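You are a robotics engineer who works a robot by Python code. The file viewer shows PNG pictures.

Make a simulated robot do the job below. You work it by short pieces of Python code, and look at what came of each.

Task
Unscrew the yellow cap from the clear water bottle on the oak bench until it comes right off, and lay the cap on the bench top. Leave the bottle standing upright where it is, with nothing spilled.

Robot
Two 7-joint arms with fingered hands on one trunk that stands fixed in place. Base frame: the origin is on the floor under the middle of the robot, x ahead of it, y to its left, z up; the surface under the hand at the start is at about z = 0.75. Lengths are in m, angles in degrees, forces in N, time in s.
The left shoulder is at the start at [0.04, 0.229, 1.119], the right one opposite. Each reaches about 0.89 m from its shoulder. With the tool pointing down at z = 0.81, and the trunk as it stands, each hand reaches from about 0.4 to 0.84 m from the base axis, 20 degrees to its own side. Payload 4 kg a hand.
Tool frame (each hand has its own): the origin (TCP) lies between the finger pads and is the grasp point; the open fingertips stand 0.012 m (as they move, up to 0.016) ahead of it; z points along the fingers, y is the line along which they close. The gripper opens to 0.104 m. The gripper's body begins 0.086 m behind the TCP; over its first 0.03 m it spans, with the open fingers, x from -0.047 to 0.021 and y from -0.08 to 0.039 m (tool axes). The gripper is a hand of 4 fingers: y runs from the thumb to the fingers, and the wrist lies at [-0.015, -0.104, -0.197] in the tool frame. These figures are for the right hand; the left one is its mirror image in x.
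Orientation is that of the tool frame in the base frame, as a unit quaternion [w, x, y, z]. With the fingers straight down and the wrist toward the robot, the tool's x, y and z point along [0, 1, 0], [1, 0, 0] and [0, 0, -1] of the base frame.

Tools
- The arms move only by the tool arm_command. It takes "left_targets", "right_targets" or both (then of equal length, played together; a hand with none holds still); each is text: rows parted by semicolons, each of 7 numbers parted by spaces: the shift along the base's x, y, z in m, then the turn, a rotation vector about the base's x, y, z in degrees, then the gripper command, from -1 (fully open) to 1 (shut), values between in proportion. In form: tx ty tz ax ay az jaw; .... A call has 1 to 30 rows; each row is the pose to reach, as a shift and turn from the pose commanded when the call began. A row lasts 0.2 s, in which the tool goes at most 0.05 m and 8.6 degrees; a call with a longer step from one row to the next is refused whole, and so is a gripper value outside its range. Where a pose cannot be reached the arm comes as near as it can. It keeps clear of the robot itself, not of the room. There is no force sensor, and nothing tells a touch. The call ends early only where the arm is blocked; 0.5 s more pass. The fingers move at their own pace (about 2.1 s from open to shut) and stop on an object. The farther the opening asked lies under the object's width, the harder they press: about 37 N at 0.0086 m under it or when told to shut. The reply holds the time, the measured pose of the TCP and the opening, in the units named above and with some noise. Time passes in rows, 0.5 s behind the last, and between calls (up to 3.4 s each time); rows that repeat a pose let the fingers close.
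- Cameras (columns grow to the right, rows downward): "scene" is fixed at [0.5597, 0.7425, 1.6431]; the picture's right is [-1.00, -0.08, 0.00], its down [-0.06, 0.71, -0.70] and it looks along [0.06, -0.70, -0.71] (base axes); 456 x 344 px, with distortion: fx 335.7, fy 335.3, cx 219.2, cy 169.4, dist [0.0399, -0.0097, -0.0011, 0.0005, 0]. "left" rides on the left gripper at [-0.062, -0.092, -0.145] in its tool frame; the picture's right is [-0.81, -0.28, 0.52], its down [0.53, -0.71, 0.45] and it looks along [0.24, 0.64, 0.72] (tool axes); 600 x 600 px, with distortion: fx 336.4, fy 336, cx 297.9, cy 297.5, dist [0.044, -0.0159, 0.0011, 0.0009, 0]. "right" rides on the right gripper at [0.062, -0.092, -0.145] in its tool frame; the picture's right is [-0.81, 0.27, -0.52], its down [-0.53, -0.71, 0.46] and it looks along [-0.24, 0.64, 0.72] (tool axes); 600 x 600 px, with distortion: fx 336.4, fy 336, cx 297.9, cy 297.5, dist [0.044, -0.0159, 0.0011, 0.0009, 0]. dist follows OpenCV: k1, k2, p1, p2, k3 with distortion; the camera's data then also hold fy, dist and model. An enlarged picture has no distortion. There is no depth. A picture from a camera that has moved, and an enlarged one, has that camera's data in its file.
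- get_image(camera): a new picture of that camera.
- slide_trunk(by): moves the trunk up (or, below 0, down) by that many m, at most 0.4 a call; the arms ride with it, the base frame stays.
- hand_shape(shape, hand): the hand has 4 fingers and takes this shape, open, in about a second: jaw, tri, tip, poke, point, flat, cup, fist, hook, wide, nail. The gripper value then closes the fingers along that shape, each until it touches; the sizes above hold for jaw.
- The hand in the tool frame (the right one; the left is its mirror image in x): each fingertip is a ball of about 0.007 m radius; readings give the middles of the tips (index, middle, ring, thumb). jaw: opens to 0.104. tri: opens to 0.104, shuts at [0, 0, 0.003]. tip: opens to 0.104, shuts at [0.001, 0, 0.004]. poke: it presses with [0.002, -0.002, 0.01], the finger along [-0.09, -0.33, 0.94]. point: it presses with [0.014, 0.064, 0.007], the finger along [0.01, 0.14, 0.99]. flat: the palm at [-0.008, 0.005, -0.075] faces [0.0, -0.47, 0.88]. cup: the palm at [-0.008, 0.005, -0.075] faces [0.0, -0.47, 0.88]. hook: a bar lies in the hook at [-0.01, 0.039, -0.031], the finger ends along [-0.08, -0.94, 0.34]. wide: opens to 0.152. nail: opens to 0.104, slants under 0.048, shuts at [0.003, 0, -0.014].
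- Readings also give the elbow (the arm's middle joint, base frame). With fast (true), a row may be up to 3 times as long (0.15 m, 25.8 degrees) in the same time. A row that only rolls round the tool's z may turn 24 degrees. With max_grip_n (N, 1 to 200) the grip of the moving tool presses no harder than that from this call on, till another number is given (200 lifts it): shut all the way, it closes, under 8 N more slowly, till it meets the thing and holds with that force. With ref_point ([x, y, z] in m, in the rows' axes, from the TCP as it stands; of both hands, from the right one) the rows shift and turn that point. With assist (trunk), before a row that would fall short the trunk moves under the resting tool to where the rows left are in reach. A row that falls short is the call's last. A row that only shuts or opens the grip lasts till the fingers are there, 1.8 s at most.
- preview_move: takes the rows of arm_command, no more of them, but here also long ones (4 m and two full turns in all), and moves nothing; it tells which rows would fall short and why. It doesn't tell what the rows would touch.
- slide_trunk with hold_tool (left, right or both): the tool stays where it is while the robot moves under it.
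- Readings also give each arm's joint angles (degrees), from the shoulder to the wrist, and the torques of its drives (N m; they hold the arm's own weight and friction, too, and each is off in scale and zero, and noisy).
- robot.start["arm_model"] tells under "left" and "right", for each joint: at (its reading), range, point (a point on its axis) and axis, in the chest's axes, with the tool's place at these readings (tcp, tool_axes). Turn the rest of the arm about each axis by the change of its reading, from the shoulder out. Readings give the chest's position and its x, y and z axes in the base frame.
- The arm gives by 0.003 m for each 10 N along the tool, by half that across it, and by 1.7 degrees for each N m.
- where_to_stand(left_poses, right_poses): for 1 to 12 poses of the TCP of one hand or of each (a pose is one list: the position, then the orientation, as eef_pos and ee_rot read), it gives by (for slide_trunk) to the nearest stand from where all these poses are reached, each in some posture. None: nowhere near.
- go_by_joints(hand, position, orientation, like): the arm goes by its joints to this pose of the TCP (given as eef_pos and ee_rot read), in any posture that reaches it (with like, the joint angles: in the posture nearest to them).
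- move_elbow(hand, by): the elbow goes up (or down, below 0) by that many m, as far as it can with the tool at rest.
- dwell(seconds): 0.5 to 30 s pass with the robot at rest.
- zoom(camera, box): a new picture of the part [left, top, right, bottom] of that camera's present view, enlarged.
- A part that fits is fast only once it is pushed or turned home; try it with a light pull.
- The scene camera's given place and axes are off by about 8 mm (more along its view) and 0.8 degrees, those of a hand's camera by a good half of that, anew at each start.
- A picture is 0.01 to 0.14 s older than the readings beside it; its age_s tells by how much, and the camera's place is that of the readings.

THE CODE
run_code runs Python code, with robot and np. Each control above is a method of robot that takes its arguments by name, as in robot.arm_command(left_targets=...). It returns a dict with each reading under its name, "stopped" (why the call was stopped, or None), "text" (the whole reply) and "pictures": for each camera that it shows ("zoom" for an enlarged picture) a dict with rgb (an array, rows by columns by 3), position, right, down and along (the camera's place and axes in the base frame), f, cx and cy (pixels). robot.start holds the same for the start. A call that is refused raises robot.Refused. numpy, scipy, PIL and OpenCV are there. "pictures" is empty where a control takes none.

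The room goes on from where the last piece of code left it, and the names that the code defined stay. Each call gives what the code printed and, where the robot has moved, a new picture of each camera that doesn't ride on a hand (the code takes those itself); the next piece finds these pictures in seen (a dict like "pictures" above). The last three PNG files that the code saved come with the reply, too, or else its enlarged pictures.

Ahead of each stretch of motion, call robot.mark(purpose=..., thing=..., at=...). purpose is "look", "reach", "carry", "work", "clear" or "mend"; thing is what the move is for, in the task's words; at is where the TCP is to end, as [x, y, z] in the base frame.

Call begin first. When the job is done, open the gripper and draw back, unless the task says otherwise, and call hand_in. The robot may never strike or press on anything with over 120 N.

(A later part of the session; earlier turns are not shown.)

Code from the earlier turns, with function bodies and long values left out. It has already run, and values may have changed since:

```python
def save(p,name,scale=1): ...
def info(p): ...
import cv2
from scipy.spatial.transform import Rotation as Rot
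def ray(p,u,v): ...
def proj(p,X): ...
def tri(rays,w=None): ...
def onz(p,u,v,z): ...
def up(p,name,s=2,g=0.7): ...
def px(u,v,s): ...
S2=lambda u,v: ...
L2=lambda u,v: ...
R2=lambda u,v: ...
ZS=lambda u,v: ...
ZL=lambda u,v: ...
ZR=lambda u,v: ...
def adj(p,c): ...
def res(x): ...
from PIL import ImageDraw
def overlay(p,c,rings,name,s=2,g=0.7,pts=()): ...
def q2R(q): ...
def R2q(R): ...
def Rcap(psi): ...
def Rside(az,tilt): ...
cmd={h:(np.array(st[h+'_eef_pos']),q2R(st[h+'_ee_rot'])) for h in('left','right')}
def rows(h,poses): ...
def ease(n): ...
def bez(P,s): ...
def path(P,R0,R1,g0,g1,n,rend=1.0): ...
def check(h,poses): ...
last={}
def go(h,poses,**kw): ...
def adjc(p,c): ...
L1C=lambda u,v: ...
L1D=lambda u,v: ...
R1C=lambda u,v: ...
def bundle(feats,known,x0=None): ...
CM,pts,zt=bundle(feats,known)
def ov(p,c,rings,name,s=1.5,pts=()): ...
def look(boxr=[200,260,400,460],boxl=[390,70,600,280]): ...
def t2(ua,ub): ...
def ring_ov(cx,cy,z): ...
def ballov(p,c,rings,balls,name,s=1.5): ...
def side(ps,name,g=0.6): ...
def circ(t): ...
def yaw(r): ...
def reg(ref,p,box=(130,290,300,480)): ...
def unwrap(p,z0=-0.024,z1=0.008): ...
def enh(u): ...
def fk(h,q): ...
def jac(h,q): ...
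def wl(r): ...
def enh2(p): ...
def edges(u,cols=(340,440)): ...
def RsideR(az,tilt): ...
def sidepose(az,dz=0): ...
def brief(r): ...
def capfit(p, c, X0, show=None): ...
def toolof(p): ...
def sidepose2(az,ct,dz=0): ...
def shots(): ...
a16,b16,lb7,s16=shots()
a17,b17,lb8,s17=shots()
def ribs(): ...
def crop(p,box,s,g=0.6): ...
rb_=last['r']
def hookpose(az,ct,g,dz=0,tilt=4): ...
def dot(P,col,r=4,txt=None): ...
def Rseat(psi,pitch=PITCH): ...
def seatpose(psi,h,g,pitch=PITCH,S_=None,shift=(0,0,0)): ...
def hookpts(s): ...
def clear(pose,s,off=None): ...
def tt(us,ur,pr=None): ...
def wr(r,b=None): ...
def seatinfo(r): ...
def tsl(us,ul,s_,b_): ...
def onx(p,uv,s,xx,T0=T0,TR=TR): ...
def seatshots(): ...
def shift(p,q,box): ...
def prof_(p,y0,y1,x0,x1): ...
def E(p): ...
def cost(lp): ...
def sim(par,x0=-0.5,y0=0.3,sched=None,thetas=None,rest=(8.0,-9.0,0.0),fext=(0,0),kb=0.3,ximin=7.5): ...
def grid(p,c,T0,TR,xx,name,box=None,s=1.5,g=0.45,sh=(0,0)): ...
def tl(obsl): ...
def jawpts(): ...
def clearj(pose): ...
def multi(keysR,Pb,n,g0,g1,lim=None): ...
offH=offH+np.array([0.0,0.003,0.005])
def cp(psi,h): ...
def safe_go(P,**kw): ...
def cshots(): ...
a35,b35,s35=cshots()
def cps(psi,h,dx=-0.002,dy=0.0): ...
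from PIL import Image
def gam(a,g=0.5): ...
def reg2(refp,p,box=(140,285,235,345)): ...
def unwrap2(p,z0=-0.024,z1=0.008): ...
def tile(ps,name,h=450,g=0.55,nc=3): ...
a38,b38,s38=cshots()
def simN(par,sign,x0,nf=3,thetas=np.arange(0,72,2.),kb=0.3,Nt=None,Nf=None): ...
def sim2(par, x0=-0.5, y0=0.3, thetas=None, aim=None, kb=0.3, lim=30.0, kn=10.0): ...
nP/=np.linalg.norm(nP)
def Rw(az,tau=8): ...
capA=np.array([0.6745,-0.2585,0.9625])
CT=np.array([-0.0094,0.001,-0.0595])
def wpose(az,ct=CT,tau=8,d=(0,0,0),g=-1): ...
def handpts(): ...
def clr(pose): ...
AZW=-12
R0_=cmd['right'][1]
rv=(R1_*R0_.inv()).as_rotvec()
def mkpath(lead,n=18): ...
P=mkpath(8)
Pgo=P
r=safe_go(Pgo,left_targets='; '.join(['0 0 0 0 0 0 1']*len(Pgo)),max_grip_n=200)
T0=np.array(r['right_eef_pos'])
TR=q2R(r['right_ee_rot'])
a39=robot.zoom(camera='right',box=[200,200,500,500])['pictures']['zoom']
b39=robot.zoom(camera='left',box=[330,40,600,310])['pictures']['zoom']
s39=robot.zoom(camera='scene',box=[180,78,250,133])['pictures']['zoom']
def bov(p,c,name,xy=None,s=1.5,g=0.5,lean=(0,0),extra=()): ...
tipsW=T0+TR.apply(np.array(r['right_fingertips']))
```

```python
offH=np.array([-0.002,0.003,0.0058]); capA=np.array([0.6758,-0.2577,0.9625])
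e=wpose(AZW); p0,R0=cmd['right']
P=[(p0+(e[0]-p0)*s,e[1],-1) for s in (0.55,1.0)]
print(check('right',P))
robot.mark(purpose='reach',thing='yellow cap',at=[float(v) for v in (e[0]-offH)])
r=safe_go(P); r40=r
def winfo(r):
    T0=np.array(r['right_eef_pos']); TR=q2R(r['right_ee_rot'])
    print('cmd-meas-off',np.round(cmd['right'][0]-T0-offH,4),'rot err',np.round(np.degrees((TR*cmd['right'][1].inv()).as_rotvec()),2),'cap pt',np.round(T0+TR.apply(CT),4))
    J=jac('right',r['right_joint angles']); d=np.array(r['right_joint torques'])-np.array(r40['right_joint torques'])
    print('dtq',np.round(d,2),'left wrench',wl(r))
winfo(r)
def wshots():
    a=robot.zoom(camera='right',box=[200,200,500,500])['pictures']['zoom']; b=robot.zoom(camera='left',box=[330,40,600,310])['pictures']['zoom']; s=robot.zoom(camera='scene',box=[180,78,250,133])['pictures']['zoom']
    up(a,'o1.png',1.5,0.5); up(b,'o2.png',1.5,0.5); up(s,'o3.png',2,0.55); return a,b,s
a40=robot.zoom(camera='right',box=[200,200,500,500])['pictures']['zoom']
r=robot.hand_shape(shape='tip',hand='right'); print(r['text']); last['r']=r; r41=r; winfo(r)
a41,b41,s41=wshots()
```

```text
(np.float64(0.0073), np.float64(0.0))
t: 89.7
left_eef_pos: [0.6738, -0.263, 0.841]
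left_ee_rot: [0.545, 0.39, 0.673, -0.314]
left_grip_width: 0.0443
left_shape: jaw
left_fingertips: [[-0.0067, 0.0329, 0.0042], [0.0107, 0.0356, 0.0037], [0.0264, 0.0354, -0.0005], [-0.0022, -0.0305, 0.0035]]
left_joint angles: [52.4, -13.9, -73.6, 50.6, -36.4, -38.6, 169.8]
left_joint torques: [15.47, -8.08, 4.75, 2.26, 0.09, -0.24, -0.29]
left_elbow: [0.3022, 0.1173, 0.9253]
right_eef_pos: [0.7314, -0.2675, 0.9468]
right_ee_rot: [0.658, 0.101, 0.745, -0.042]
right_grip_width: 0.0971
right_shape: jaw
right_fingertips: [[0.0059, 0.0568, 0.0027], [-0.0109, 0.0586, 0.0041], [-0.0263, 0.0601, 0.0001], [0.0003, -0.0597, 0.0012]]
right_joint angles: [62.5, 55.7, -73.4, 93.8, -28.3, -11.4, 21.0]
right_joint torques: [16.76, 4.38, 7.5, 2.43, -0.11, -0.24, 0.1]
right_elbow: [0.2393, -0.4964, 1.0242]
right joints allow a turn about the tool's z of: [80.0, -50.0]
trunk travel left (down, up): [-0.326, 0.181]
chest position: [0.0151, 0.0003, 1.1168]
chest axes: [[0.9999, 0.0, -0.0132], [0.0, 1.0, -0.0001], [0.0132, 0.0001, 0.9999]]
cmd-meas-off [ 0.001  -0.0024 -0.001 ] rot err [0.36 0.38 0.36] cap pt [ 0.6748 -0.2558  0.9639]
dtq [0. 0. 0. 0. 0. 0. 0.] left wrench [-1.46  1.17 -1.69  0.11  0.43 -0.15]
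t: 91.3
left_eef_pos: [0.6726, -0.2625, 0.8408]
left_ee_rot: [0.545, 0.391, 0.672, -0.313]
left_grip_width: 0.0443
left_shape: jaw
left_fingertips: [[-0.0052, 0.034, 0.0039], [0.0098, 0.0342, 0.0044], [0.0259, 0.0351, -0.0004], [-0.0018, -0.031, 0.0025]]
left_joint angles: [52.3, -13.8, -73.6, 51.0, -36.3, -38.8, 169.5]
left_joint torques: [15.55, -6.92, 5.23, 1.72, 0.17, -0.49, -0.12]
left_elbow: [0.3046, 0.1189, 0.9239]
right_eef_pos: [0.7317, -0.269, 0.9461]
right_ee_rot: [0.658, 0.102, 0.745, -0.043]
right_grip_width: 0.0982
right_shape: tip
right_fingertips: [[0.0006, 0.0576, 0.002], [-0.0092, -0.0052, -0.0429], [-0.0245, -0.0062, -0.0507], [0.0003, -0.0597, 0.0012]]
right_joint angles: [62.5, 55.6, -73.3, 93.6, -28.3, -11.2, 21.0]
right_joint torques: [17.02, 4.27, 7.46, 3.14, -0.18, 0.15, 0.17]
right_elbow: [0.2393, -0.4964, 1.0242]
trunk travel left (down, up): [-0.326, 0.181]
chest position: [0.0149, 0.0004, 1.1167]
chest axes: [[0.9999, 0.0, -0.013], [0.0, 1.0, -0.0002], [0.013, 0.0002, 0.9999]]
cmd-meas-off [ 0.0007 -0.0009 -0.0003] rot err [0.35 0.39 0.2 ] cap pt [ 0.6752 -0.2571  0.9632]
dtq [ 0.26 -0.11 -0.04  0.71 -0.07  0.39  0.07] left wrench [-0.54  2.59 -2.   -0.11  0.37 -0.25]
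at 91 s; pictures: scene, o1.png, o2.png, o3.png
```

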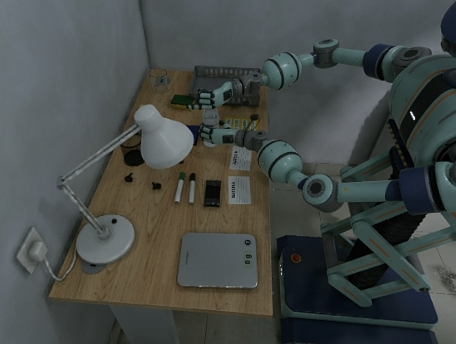

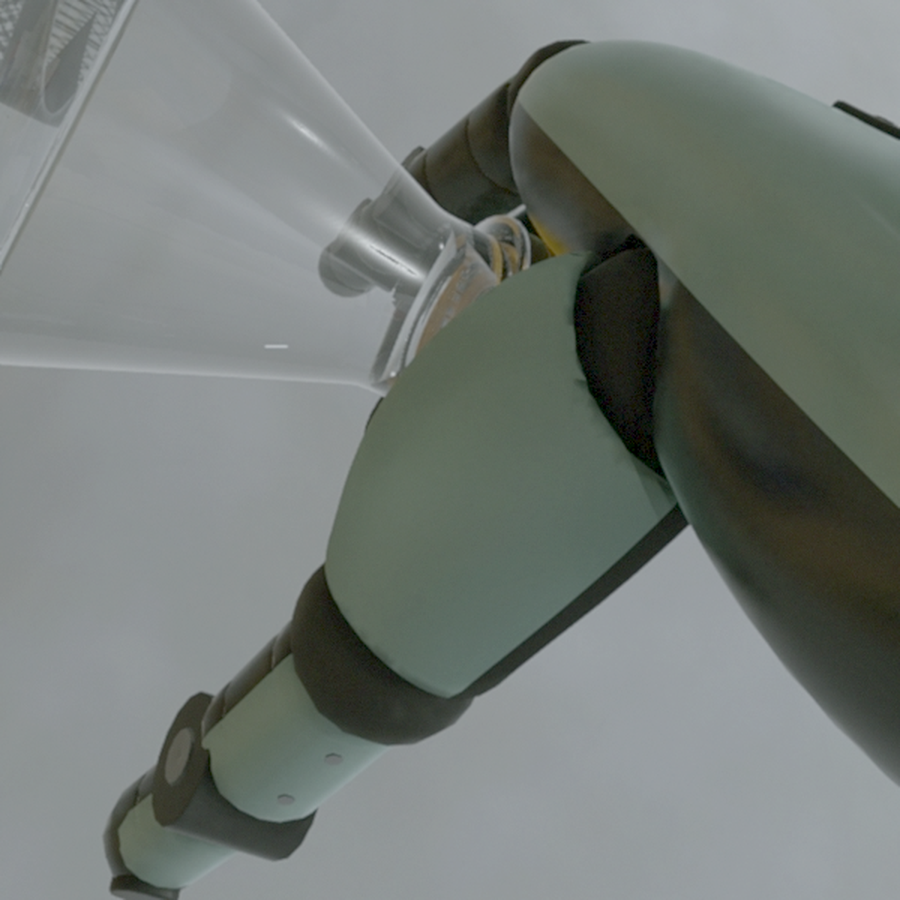

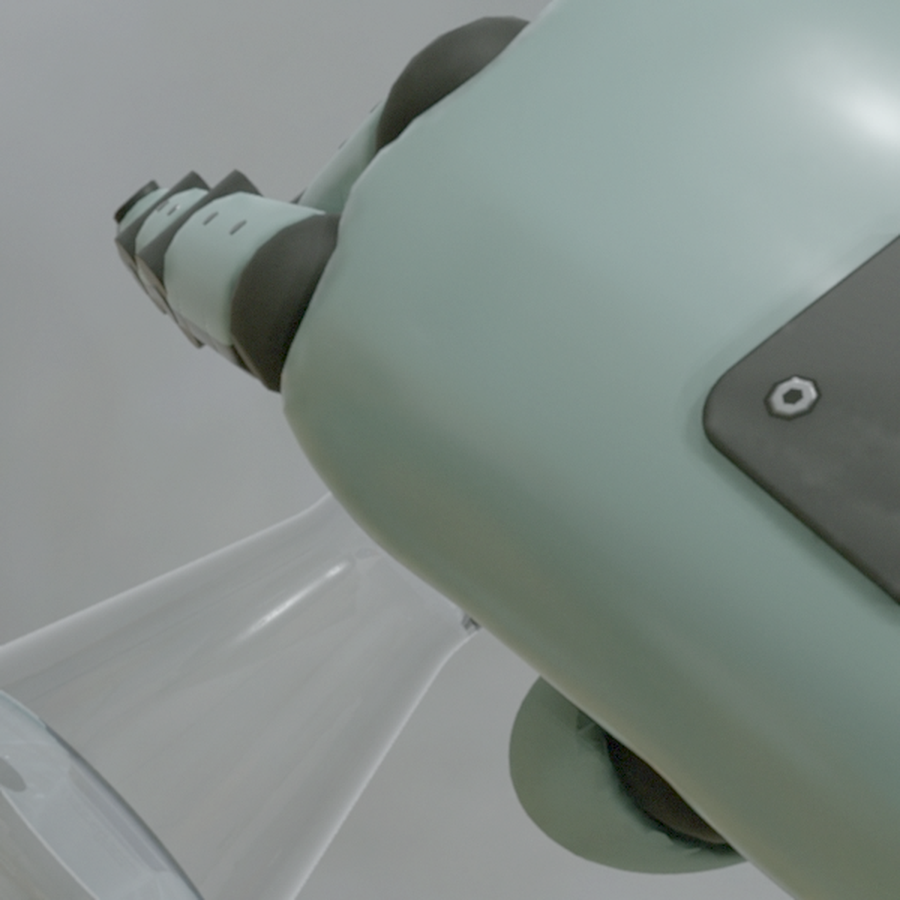

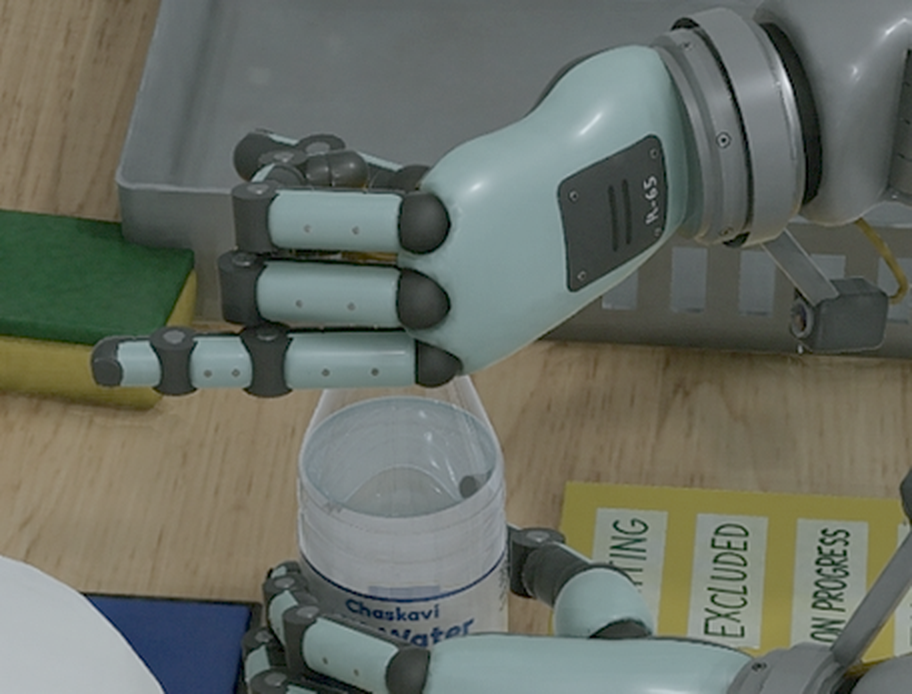

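```python
CT=np.array([-0.0094,0.0015,-0.062])
P=[wpose(a,CT) for a in (-8,-1,6)]
print(check('right',P))
robot.mark(purpose='work',thing='yellow cap',at=[float(v) for v in (P[-1][0]-offH)])
r=safe_go(P); r42=r; winfo(r)
a42,b42,s42=wshots()
g_=robot.get_image(camera='left'); print([k for k in g_ if k!='pictures']); print(g_['text'])
```

```text
(np.float64(0.0074), np.float64(7.0))
t: 92.4
left_eef_pos: [0.6728, -0.2629, 0.8406]
left_ee_rot: [0.545, 0.391, 0.673, -0.311]
left_grip_width: 0.0444
left_shape: jaw
left_fingertips: [[-0.0052, 0.034, 0.0039], [0.0098, 0.0342, 0.0044], [0.0259, 0.0351, -0.0004], [-0.0018, -0.031, 0.0025]]
left_joint angles: [52.2, -14.0, -73.7, 50.6, -36.7, -38.9, 169.9]
left_joint torques: [15.8, -7.07, 5.45, 1.2, 0.2, -0.52, -0.11]
left_elbow: [0.3039, 0.1176, 0.9262]
right_eef_pos: [0.7344, -0.25, 0.9472]
right_ee_rot: [0.656, -0.017, 0.752, 0.061]
right_grip_width: 0.0983
right_shape: tip
right_fingertips: [[0.0006, 0.0576, 0.002], [-0.0088, -0.0062, -0.0472], [-0.0247, -0.0065, -0.0547], [0.0003, -0.0597, 0.0012]]
right_joint angles: [54.1, 51.0, -56.4, 82.1, -34.5, 19.5, 19.3]
right_joint torques: [17.63, 6.57, 7.34, 4.08, 0.29, 0.16, 0.13]
right_elbow: [0.2415, -0.4812, 0.9916]
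right joints allow a turn about the tool's z of: [90.0, -160.0]
trunk travel left (down, up): [-0.326, 0.181]
chest position: [0.0148, -0.0001, 1.1186]
chest axes: [[0.9999, 0.0, -0.0132], [0.0, 1.0, -0.0001], [0.0132, 0.0001, 0.9999]]
cmd-meas-off [ 0.0015 -0.002  -0.0017] rot err [0.17 0.54 0.34] cap pt [ 0.6745 -0.2561  0.9648]
dtq [ 0.87  2.19 -0.16  1.65  0.4   0.4   0.03] left wrench [ 3.44 -0.81 -3.39 -0.19  0.22 -0.04]
['stopped', 'text', 'taken']
taken
at 92 s; pictures: scene, o1.png, o2.png, o3.png
```

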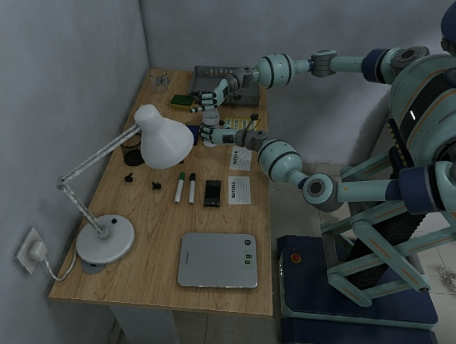

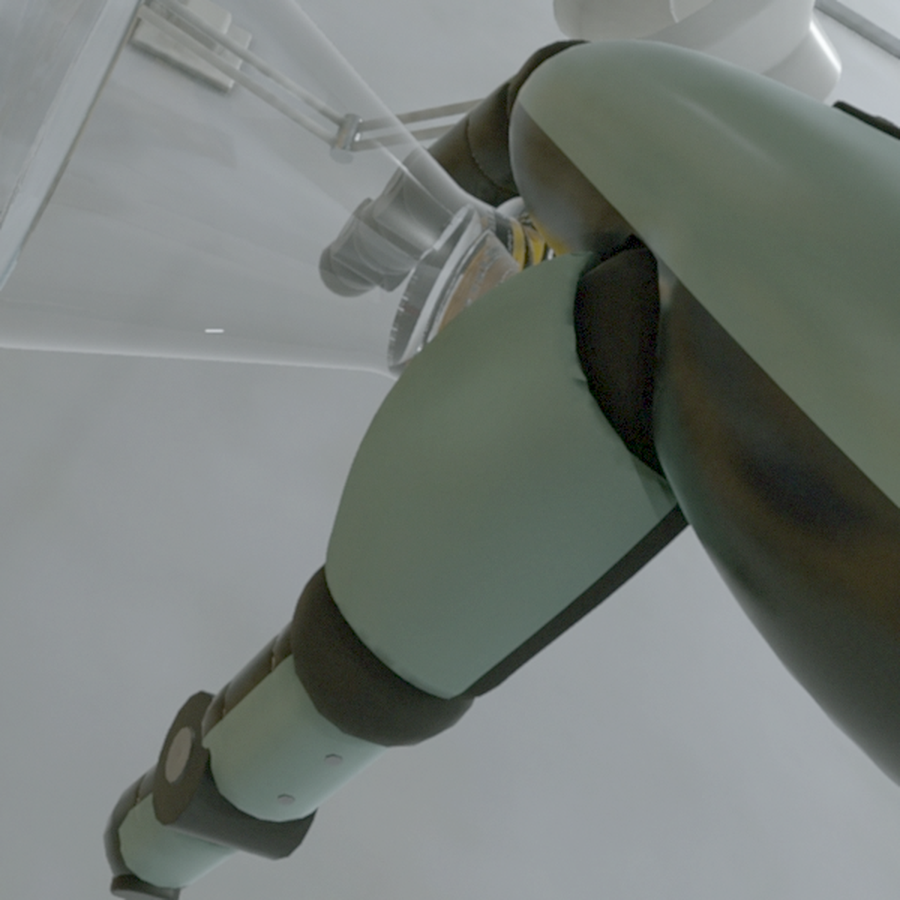

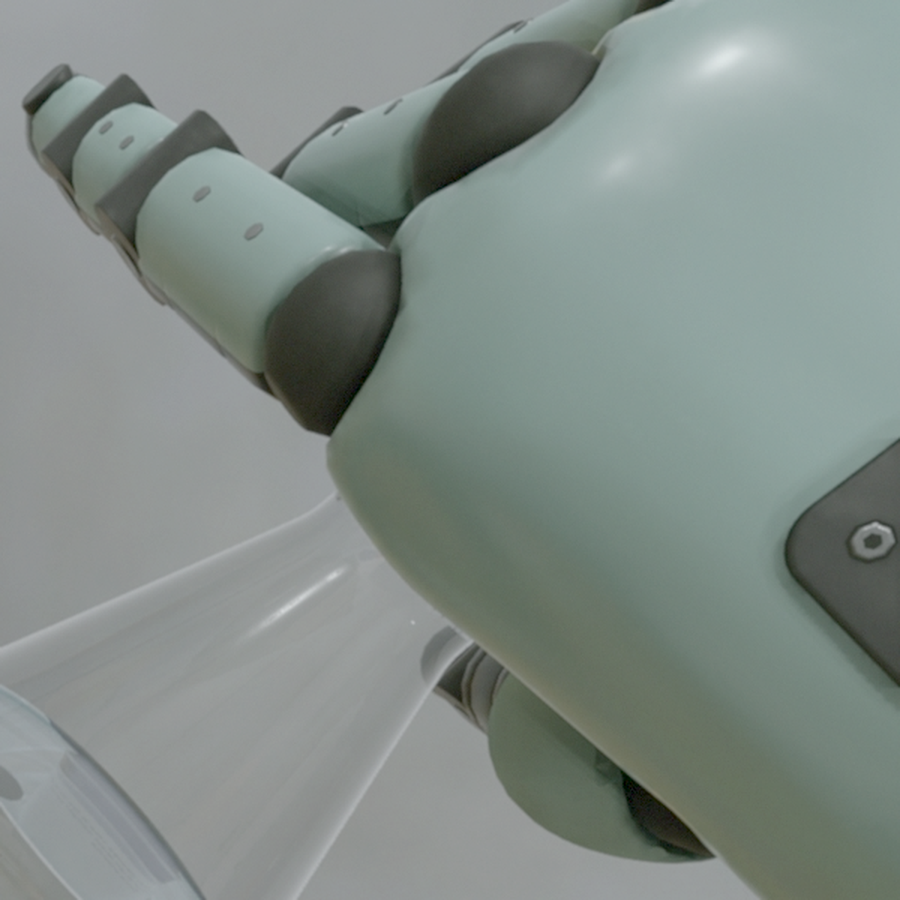

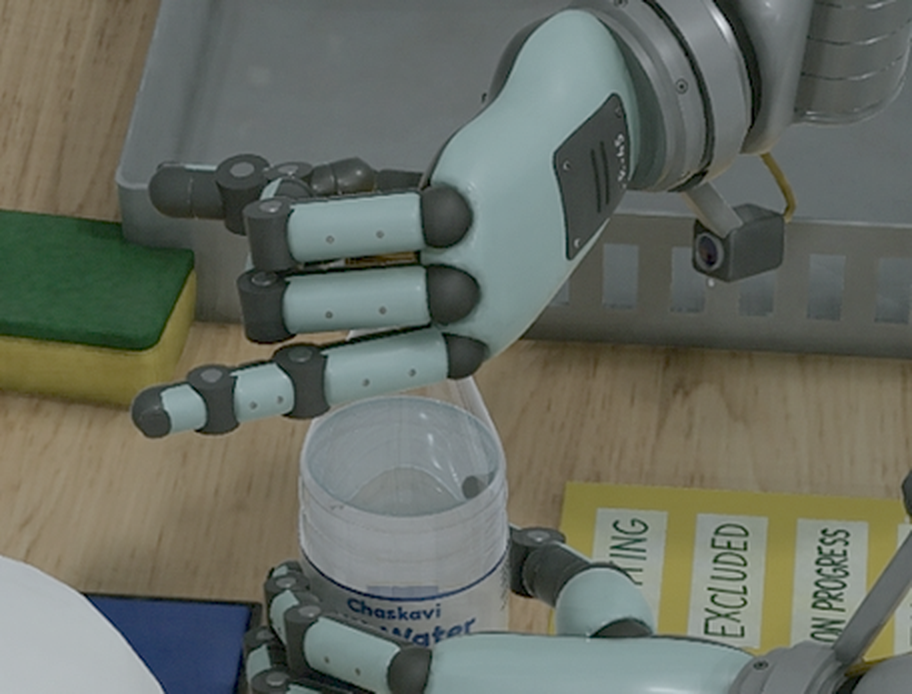

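```python
CT=np.array([-0.0094,0.0005,-0.0635])
P=[wpose(a,CT) for a in (12,19.5,27,34.5,42)]
print(check('right',P))
robot.mark(purpose='work',thing='yellow cap',at=[float(v) for v in (P[-1][0]-offH)])
r=safe_go(P); r43=r; winfo(r)
a43,b43,s43=wshots()
c43=robot.zoom(camera='right',box=[330,240,430,340])['pictures']['zoom']
d43=robot.zoom(camera='left',box=[390,70,600,280])['pictures']['zoom']
```

```text
(np.float64(0.0081), np.float64(7.5))
t: 94.0
left_eef_pos: [0.6741, -0.2651, 0.8413]
left_ee_rot: [0.544, 0.391, 0.673, -0.312]
left_grip_width: 0.0436
left_shape: jaw
left_fingertips: [[-0.0063, 0.0332, 0.0043], [0.0099, 0.0339, 0.0039], [0.0273, 0.0347, -0.0014], [-0.0012, -0.0296, 0.0026]]
left_joint angles: [52.4, -14.4, -73.7, 49.8, -36.7, -38.5, 170.0]
left_joint torques: [16.02, -5.83, 5.59, 1.31, 0.19, -0.9, -0.08]
left_elbow: [0.3036, 0.1181, 0.9267]
right_eef_pos: [0.7214, -0.2133, 0.9465]
right_ee_rot: [0.605, -0.252, 0.708, 0.263]
right_grip_width: 0.0983
right_shape: tip
right_fingertips: [[0.0006, 0.0576, 0.002], [-0.0094, -0.0015, -0.05], [-0.0247, -0.0065, -0.0547], [0.0003, -0.0597, 0.0012]]
right_joint angles: [66.6, 33.8, -55.6, 39.9, -31.3, 79.2, 5.4]
right_joint torques: [20.43, 6.83, 4.2, 2.2, 0.58, 0.0, 0.05]
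right_elbow: [0.3238, -0.3975, 1.0115]
right joints allow a turn about the tool's z of: [350.0, -150.0]
trunk travel left (down, up): [-0.326, 0.181]
chest position: [0.0151, -0.0001, 1.1186]
chest axes: [[0.9999, 0.0, -0.0135], [0.0, 1.0, -0.0001], [0.0135, 0.0001, 0.9999]]
cmd-meas-off [ 0.0001 -0.0027 -0.0011] rot err [-0.18  0.37  0.84] cap pt [ 0.6764 -0.2556  0.9641]
dtq [ 3.67  2.45 -3.3  -0.23  0.69  0.24 -0.05] left wrench [-0.74  4.48 -1.21 -0.04  0.5  -0.17]
at 94 s; pictures: scene, o1.png, o2.png, o3.png
```

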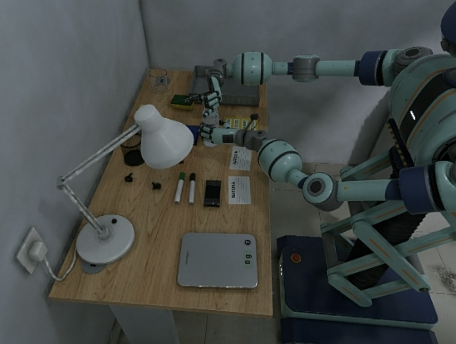

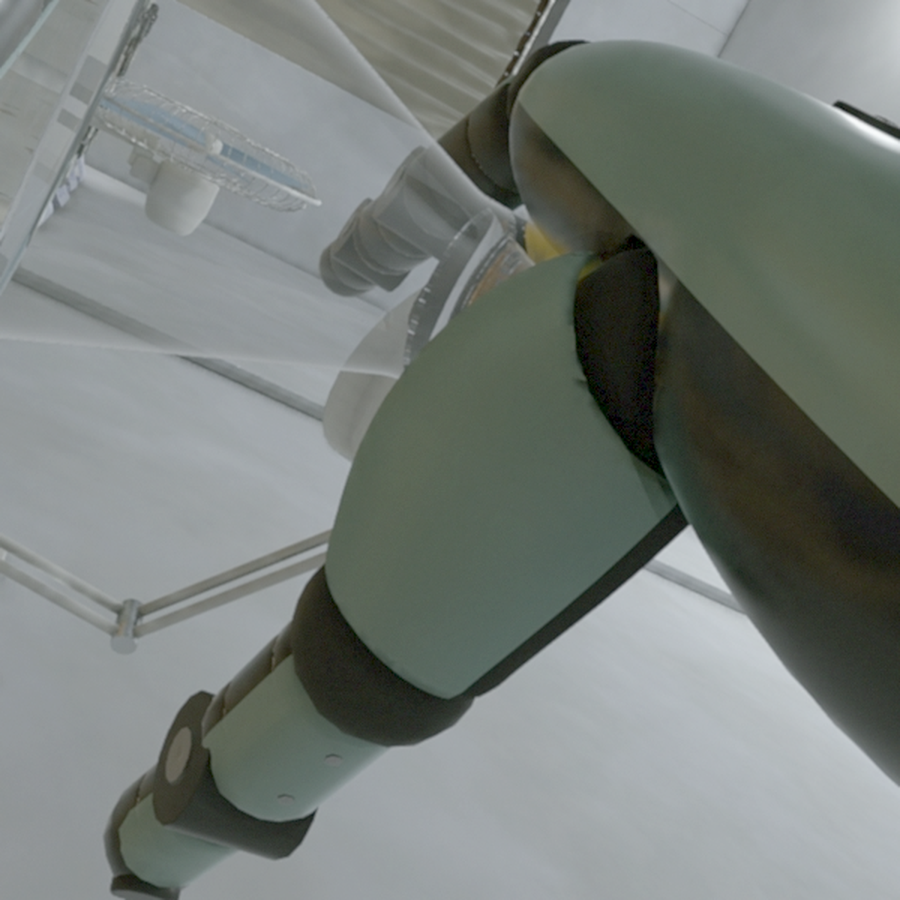

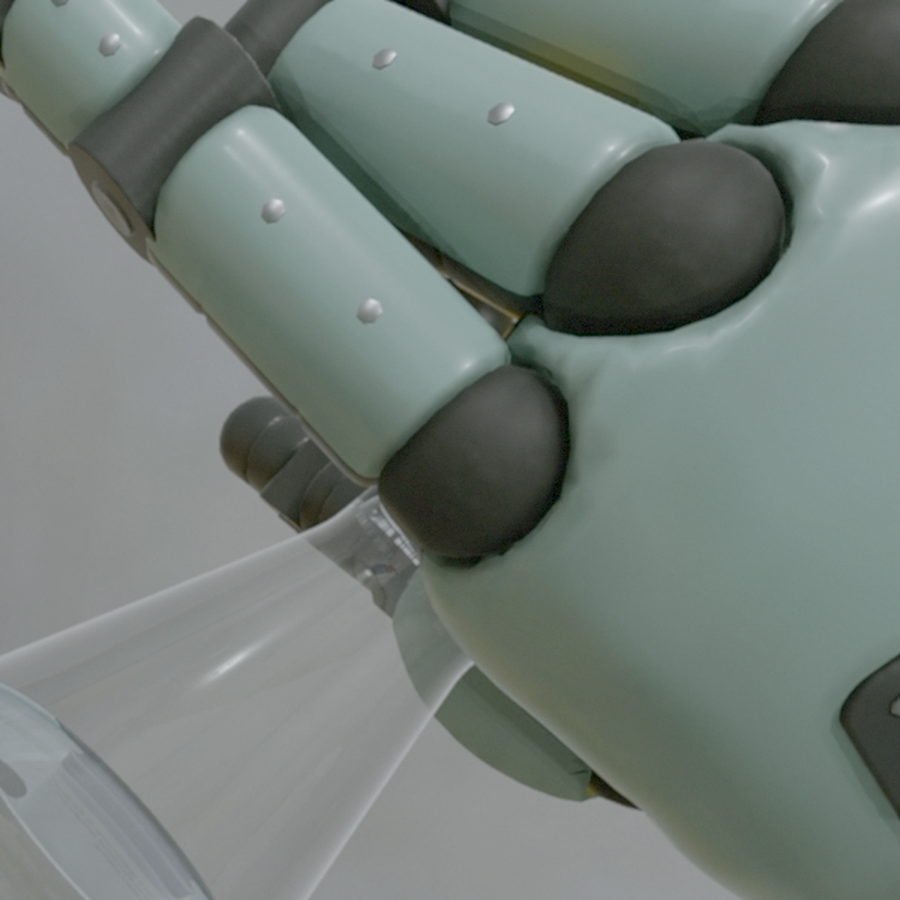

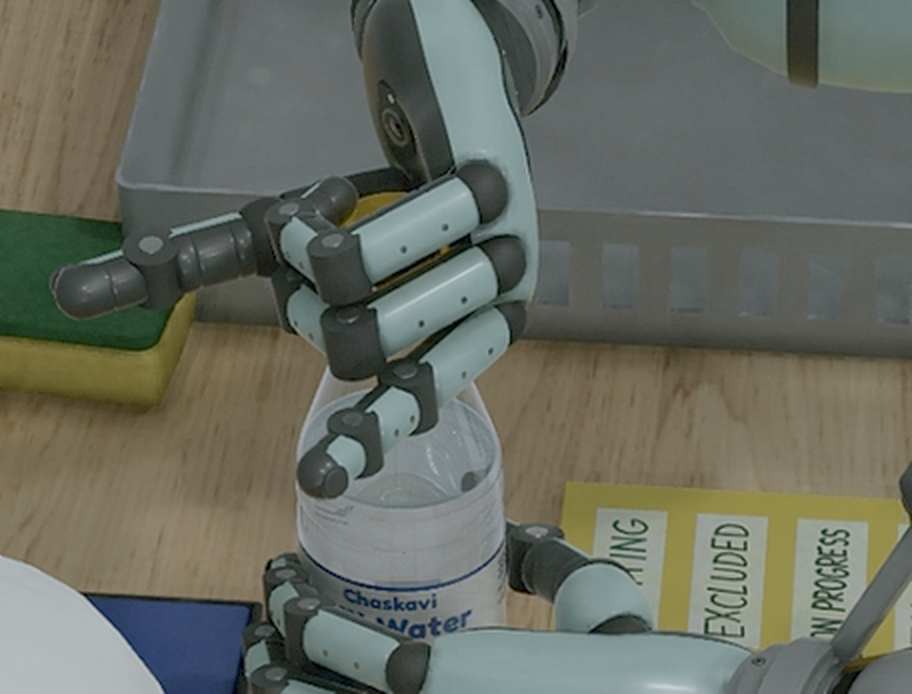

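```python
full43=robot.get_image(camera='right')['pictures']['right']
robot.mark(purpose='clear',thing='yellow cap',at=[float(v) for v in r['right_eef_pos']])
r=robot.hand_shape(shape='jaw',hand='right'); print(r['text']); last['r']=r; r44=r; winfo(r)
full44=robot.get_image(camera='right')['pictures']['right']
a44=robot.zoom(camera='right',box=[200,200,500,500])['pictures']['zoom']
s44=robot.zoom(camera='scene',box=[180,78,240,125])['pictures']['zoom']
up(a44,'o1.png',1.5,0.5); up(s44,'o2.png',2,0.55)
Image.fromarray(np.hstack([gam(full43['rgb']),gam(full44['rgb'])])).save('o3.png')
```

```text
t: 94.8
left_eef_pos: [0.6747, -0.2618, 0.8408]
left_ee_rot: [0.545, 0.391, 0.673, -0.313]
left_grip_width: 0.0436
left_shape: jaw
left_fingertips: [[-0.0068, 0.0341, 0.0044], [0.0099, 0.0339, 0.0039], [0.0273, 0.0347, -0.0014], [-0.003, -0.0301, 0.0028]]
left_joint angles: [52.4, -13.9, -73.6, 50.4, -36.5, -38.5, 169.9]
left_joint torques: [15.57, -8.45, 4.78, 2.95, 0.0, -0.03, -0.17]
left_elbow: [0.3069, 0.1169, 0.9275]
right_eef_pos: [0.7213, -0.2143, 0.9467]
right_ee_rot: [0.604, -0.253, 0.708, 0.263]
right_grip_width: 0.0941
right_shape: jaw
right_fingertips: [[0.0064, 0.0596, 0.0027], [-0.011, 0.0546, 0.0044], [-0.0269, 0.052, 0.0023], [0.0003, -0.0597, 0.0012]]
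right_joint angles: [66.7, 33.7, -55.6, 39.3, -31.3, 79.7, 5.2]
right_joint torques: [21.28, 3.3, 4.58, 3.05, 0.93, 0.11, 0.07]
right_elbow: [0.3238, -0.3957, 1.0104]
trunk travel left (down, up): [-0.326, 0.181]
chest position: [0.0152, -0.0001, 1.1186]
chest axes: [[0.9999, 0.0, -0.0135], [0.0, 1.0, -0.0001], [0.0135, 0.0001, 0.9999]]
cmd-meas-off [ 0.0002 -0.0017 -0.0013] rot err [-0.28  0.42  0.95] cap pt [ 0.6764 -0.2566  0.9644]
dtq [ 4.52 -1.08 -2.92  0.62  1.04  0.35 -0.03] left wrench [-3.62  2.8  -0.68 -0.06  0.35 -0.38]
at 96 s; pictures: scene, o1.png, o2.png, o3.png
```

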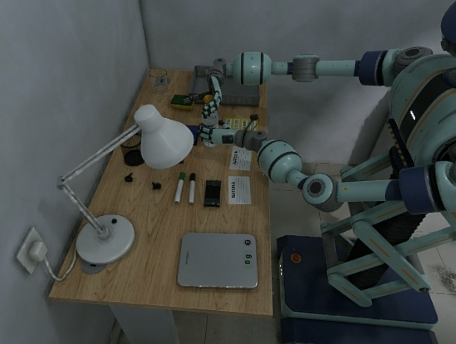

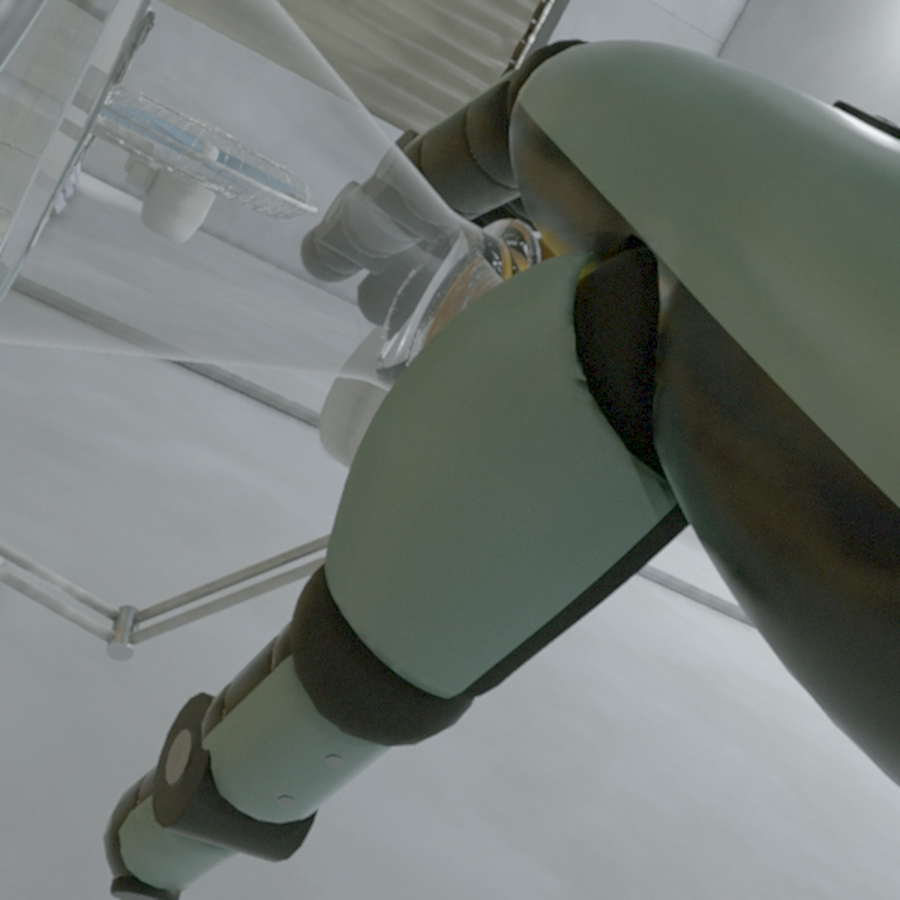

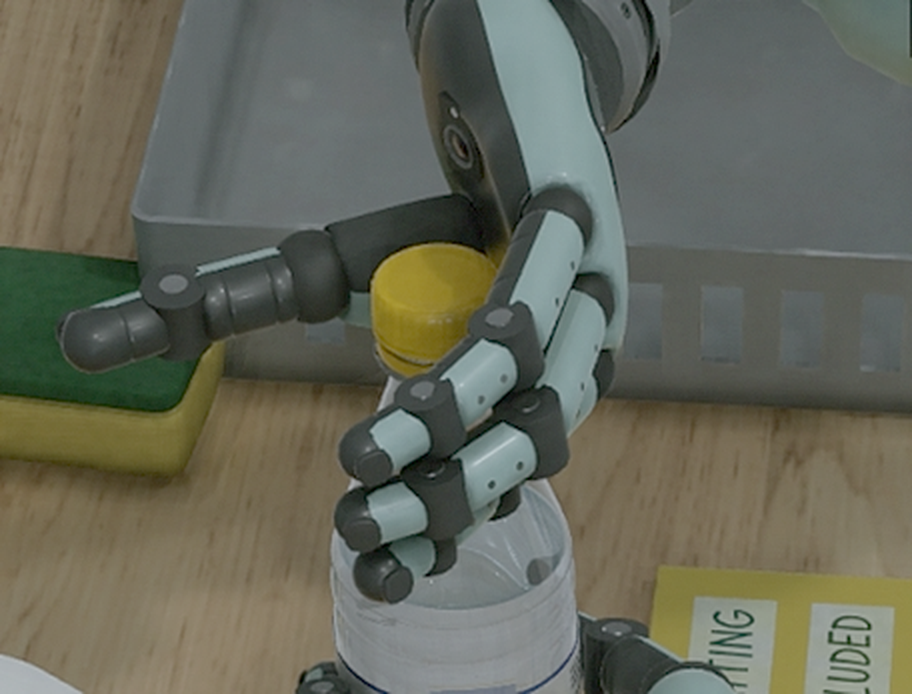

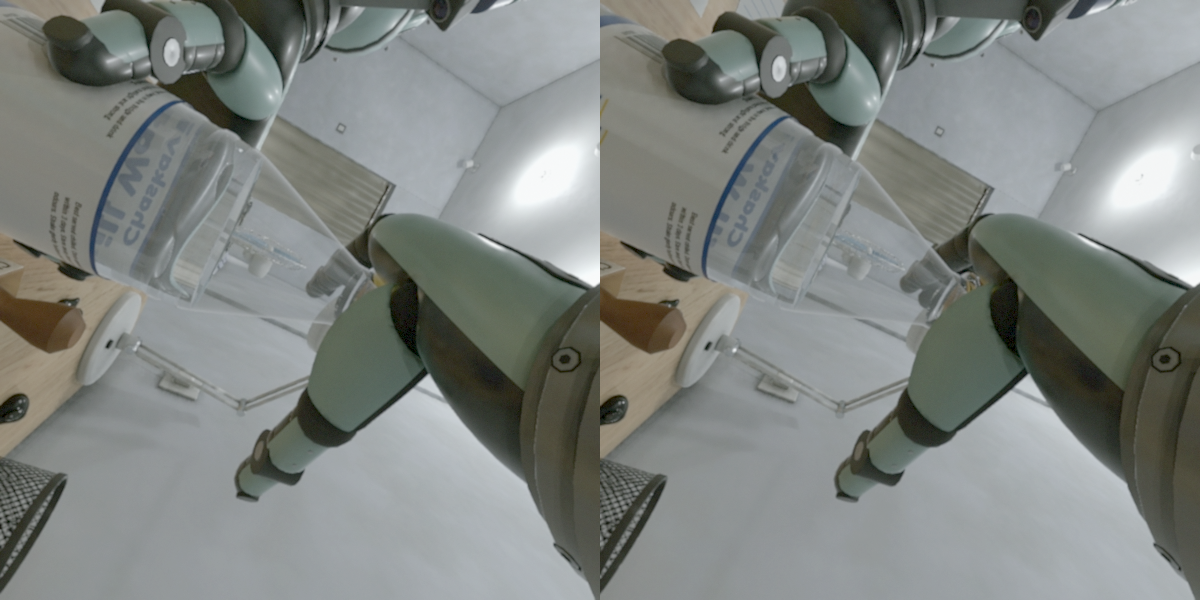

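```python
def cr(p,box,s): 
    x0,y0,x1,y1=box; return cv2.resize(gam(p['rgb'][y0:y1,x0:x1],0.6),None,fx=s,fy=s,interpolation=cv2.INTER_CUBIC)
acc=np.mean([robot.zoom(camera='scene',box=[180,78,240,125])['pictures']['zoom']['rgb'].astype(float) for _ in range(4)],0)
s44m=dict(s44,rgb=acc.astype(np.uint8))
Image.fromarray(np.hstack([cr(s35,(185,115,265,200),7),cr(s44m,(178,115,258,200),7)])).save('o1.png')
for nm,p,cols in (('35',s35,(204,212)),('38',s38,(206,214)),('44',s44m,(197,205))):
    f=p['rgb'][150:195,cols[0]:cols[1]].astype(float); print(nm,np.round((f[...,0]-f[...,2]).mean(1)).astype(int))
```

```text
35 [44 49 54 61 66 70 73 75 76 77 78 79 79 79 79 79 80 79 79 78 78 78 78 77 72 60 46 38 42 53 64 68 68 64 54 39 21  6 -1 -2 -3 -3 -3 -1  2]
38 [-13 -11  -9  -6  -4  -2   0   2   3   4   6  10  15  21  28  34  38  42  44  45  44  44  43  40  34  27  26  32  44  51  55  55  52  44  32  16   5   0  -1  -1  -2  -2  -1   1   5]
44 [100  99  98  96  93  89  85  82  80  78  77  75  75  75  75  75  76  75  74  74  73  72  70  66  57  50  44  46  51  57  60  59  54  44  33  21  10   3  -1  -3  -4  -5  -4  -4  -3]
at 100 s; pictures: o1.png
```

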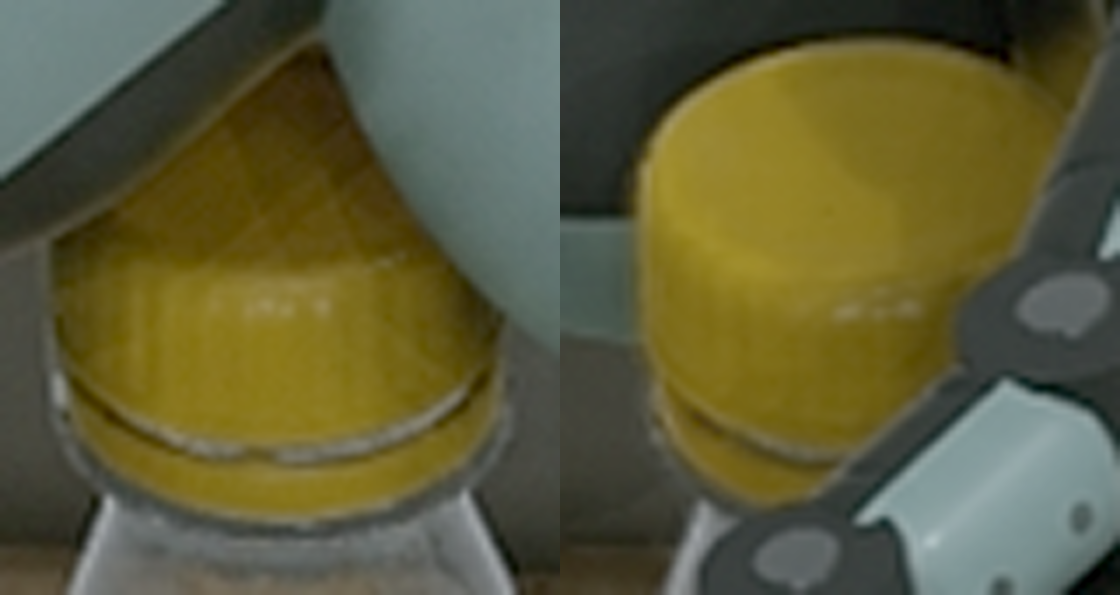

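```python
T0=np.array(r44['right_eef_pos']); TR=q2R(r44['right_ee_rot'])
s44b=robot.zoom(camera='scene',box=[180,78,240,125])['pictures']['zoom']
a44b=robot.zoom(camera='right',box=[200,200,500,500])['pictures']['zoom']
nomt=np.array([[0.006,0.059,0.003],[-0.011,0.059,0.004],[-0.028,0.06,0],[0,-0.06,0.002]])
tw=T0+TR.apply(nomt)
bov(s44b,'s','o1.png',xy=(0.6765,-0.2575),s=2.5,extra=tw); bov(a44b,'r','o2.png',xy=(0.6765,-0.2575),extra=tw); bov(full44,'r','o3.png',xy=(0.6765,-0.2575),extra=tw)
print(TR.inv().apply(np.array([0.6765,-0.2575,0.9625])-T0))
```

```text
[-0.00752585 -0.00032377 -0.06376658]
at 102 s; pictures: o1.png, o2.png, o3.png
```

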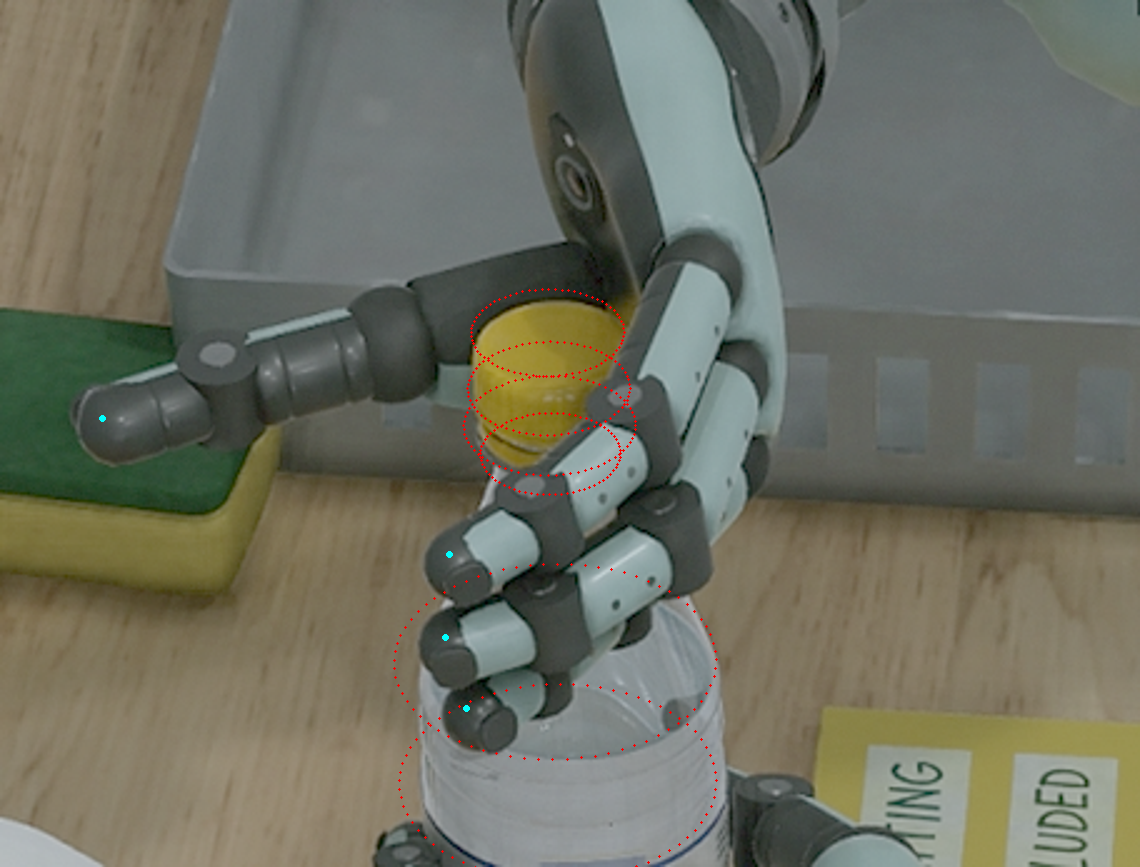

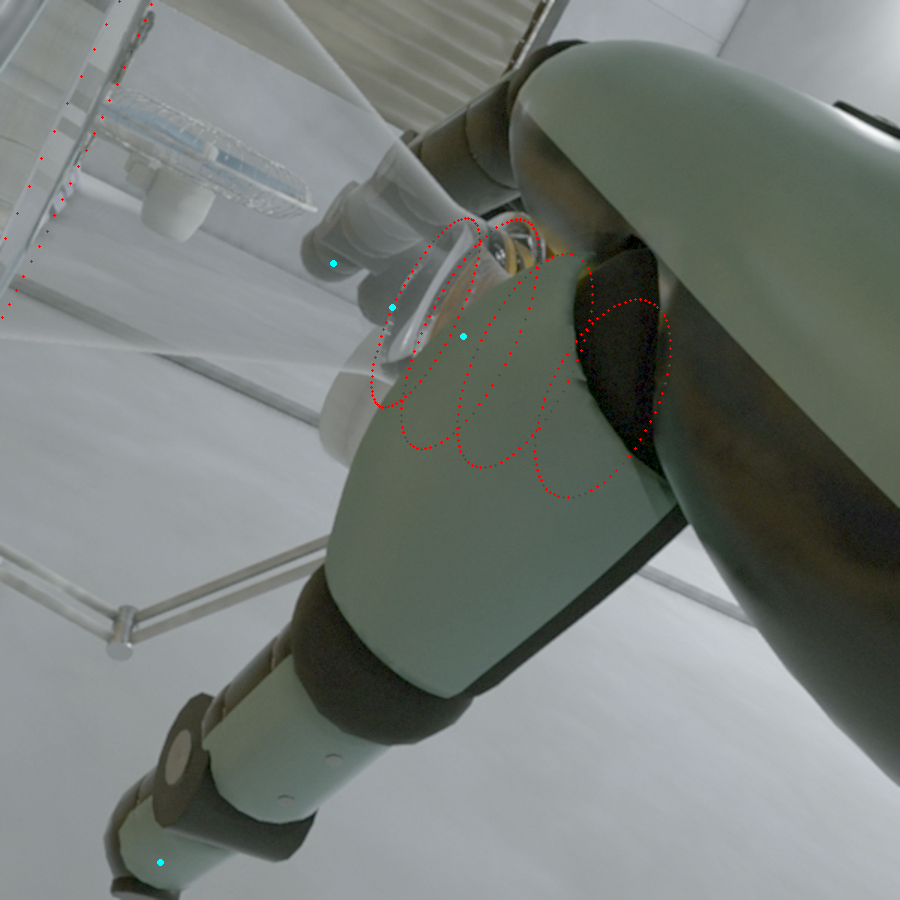

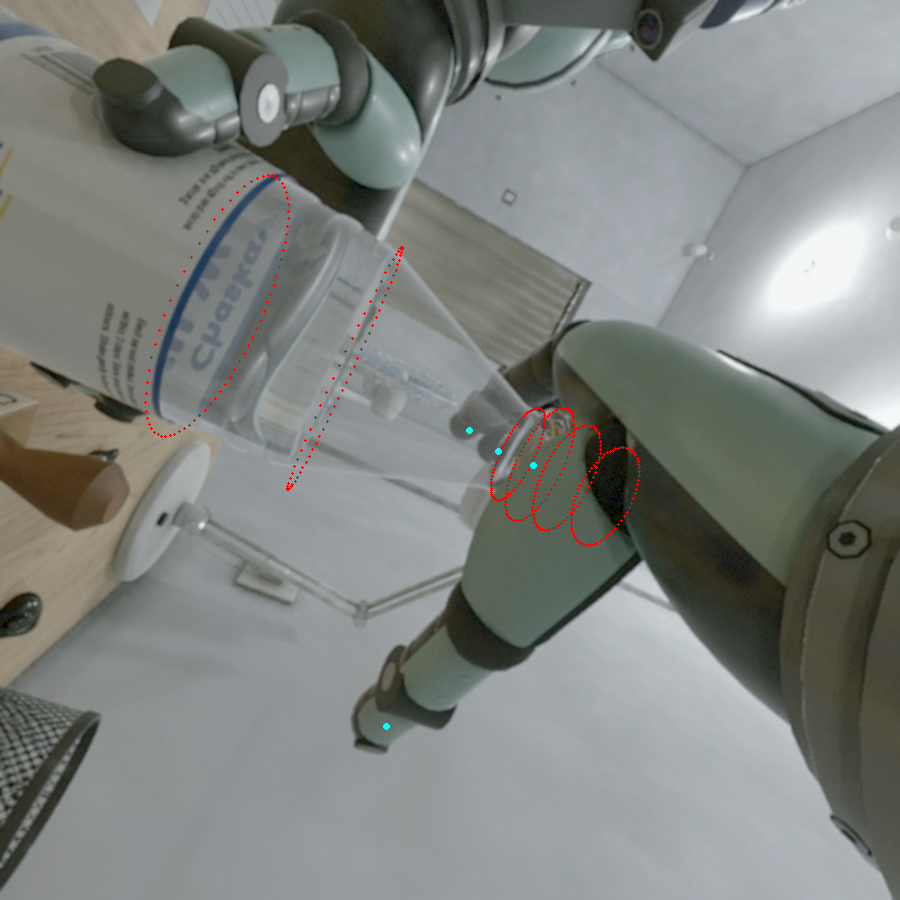

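```python
def rect(p,c,rr_,xx,name,sh=(0,0),g=0.5):
    grid(p,c,np.array(rr_['right_eef_pos']),q2R(rr_['right_ee_rot']),xx,name,g=g,sh=sh)
print(np.round(a16['position'],4),np.round(a17['position'],4),np.round(np.array(rb_['right_eef_pos'])+q2R(rb_['right_ee_rot']).apply([0.062,-0.092,-0.145]),4))
rect(s44b,'s',r44,0.002,'o1.png',sh=(3.6,3.2))
rect(s16,'s',rb_,0.002,'o2.png',sh=(2,2))
rect(s17,'s',rb_,0.002,'o3.png',sh=(2,2))
```

```text
[ 0.5546 -0.3574  1.0397] [ 0.5877 -0.384   1.0402] [ 0.6012 -0.3908  1.0405]
at 102 s; pictures: o1.png, o2.png, o3.png
```

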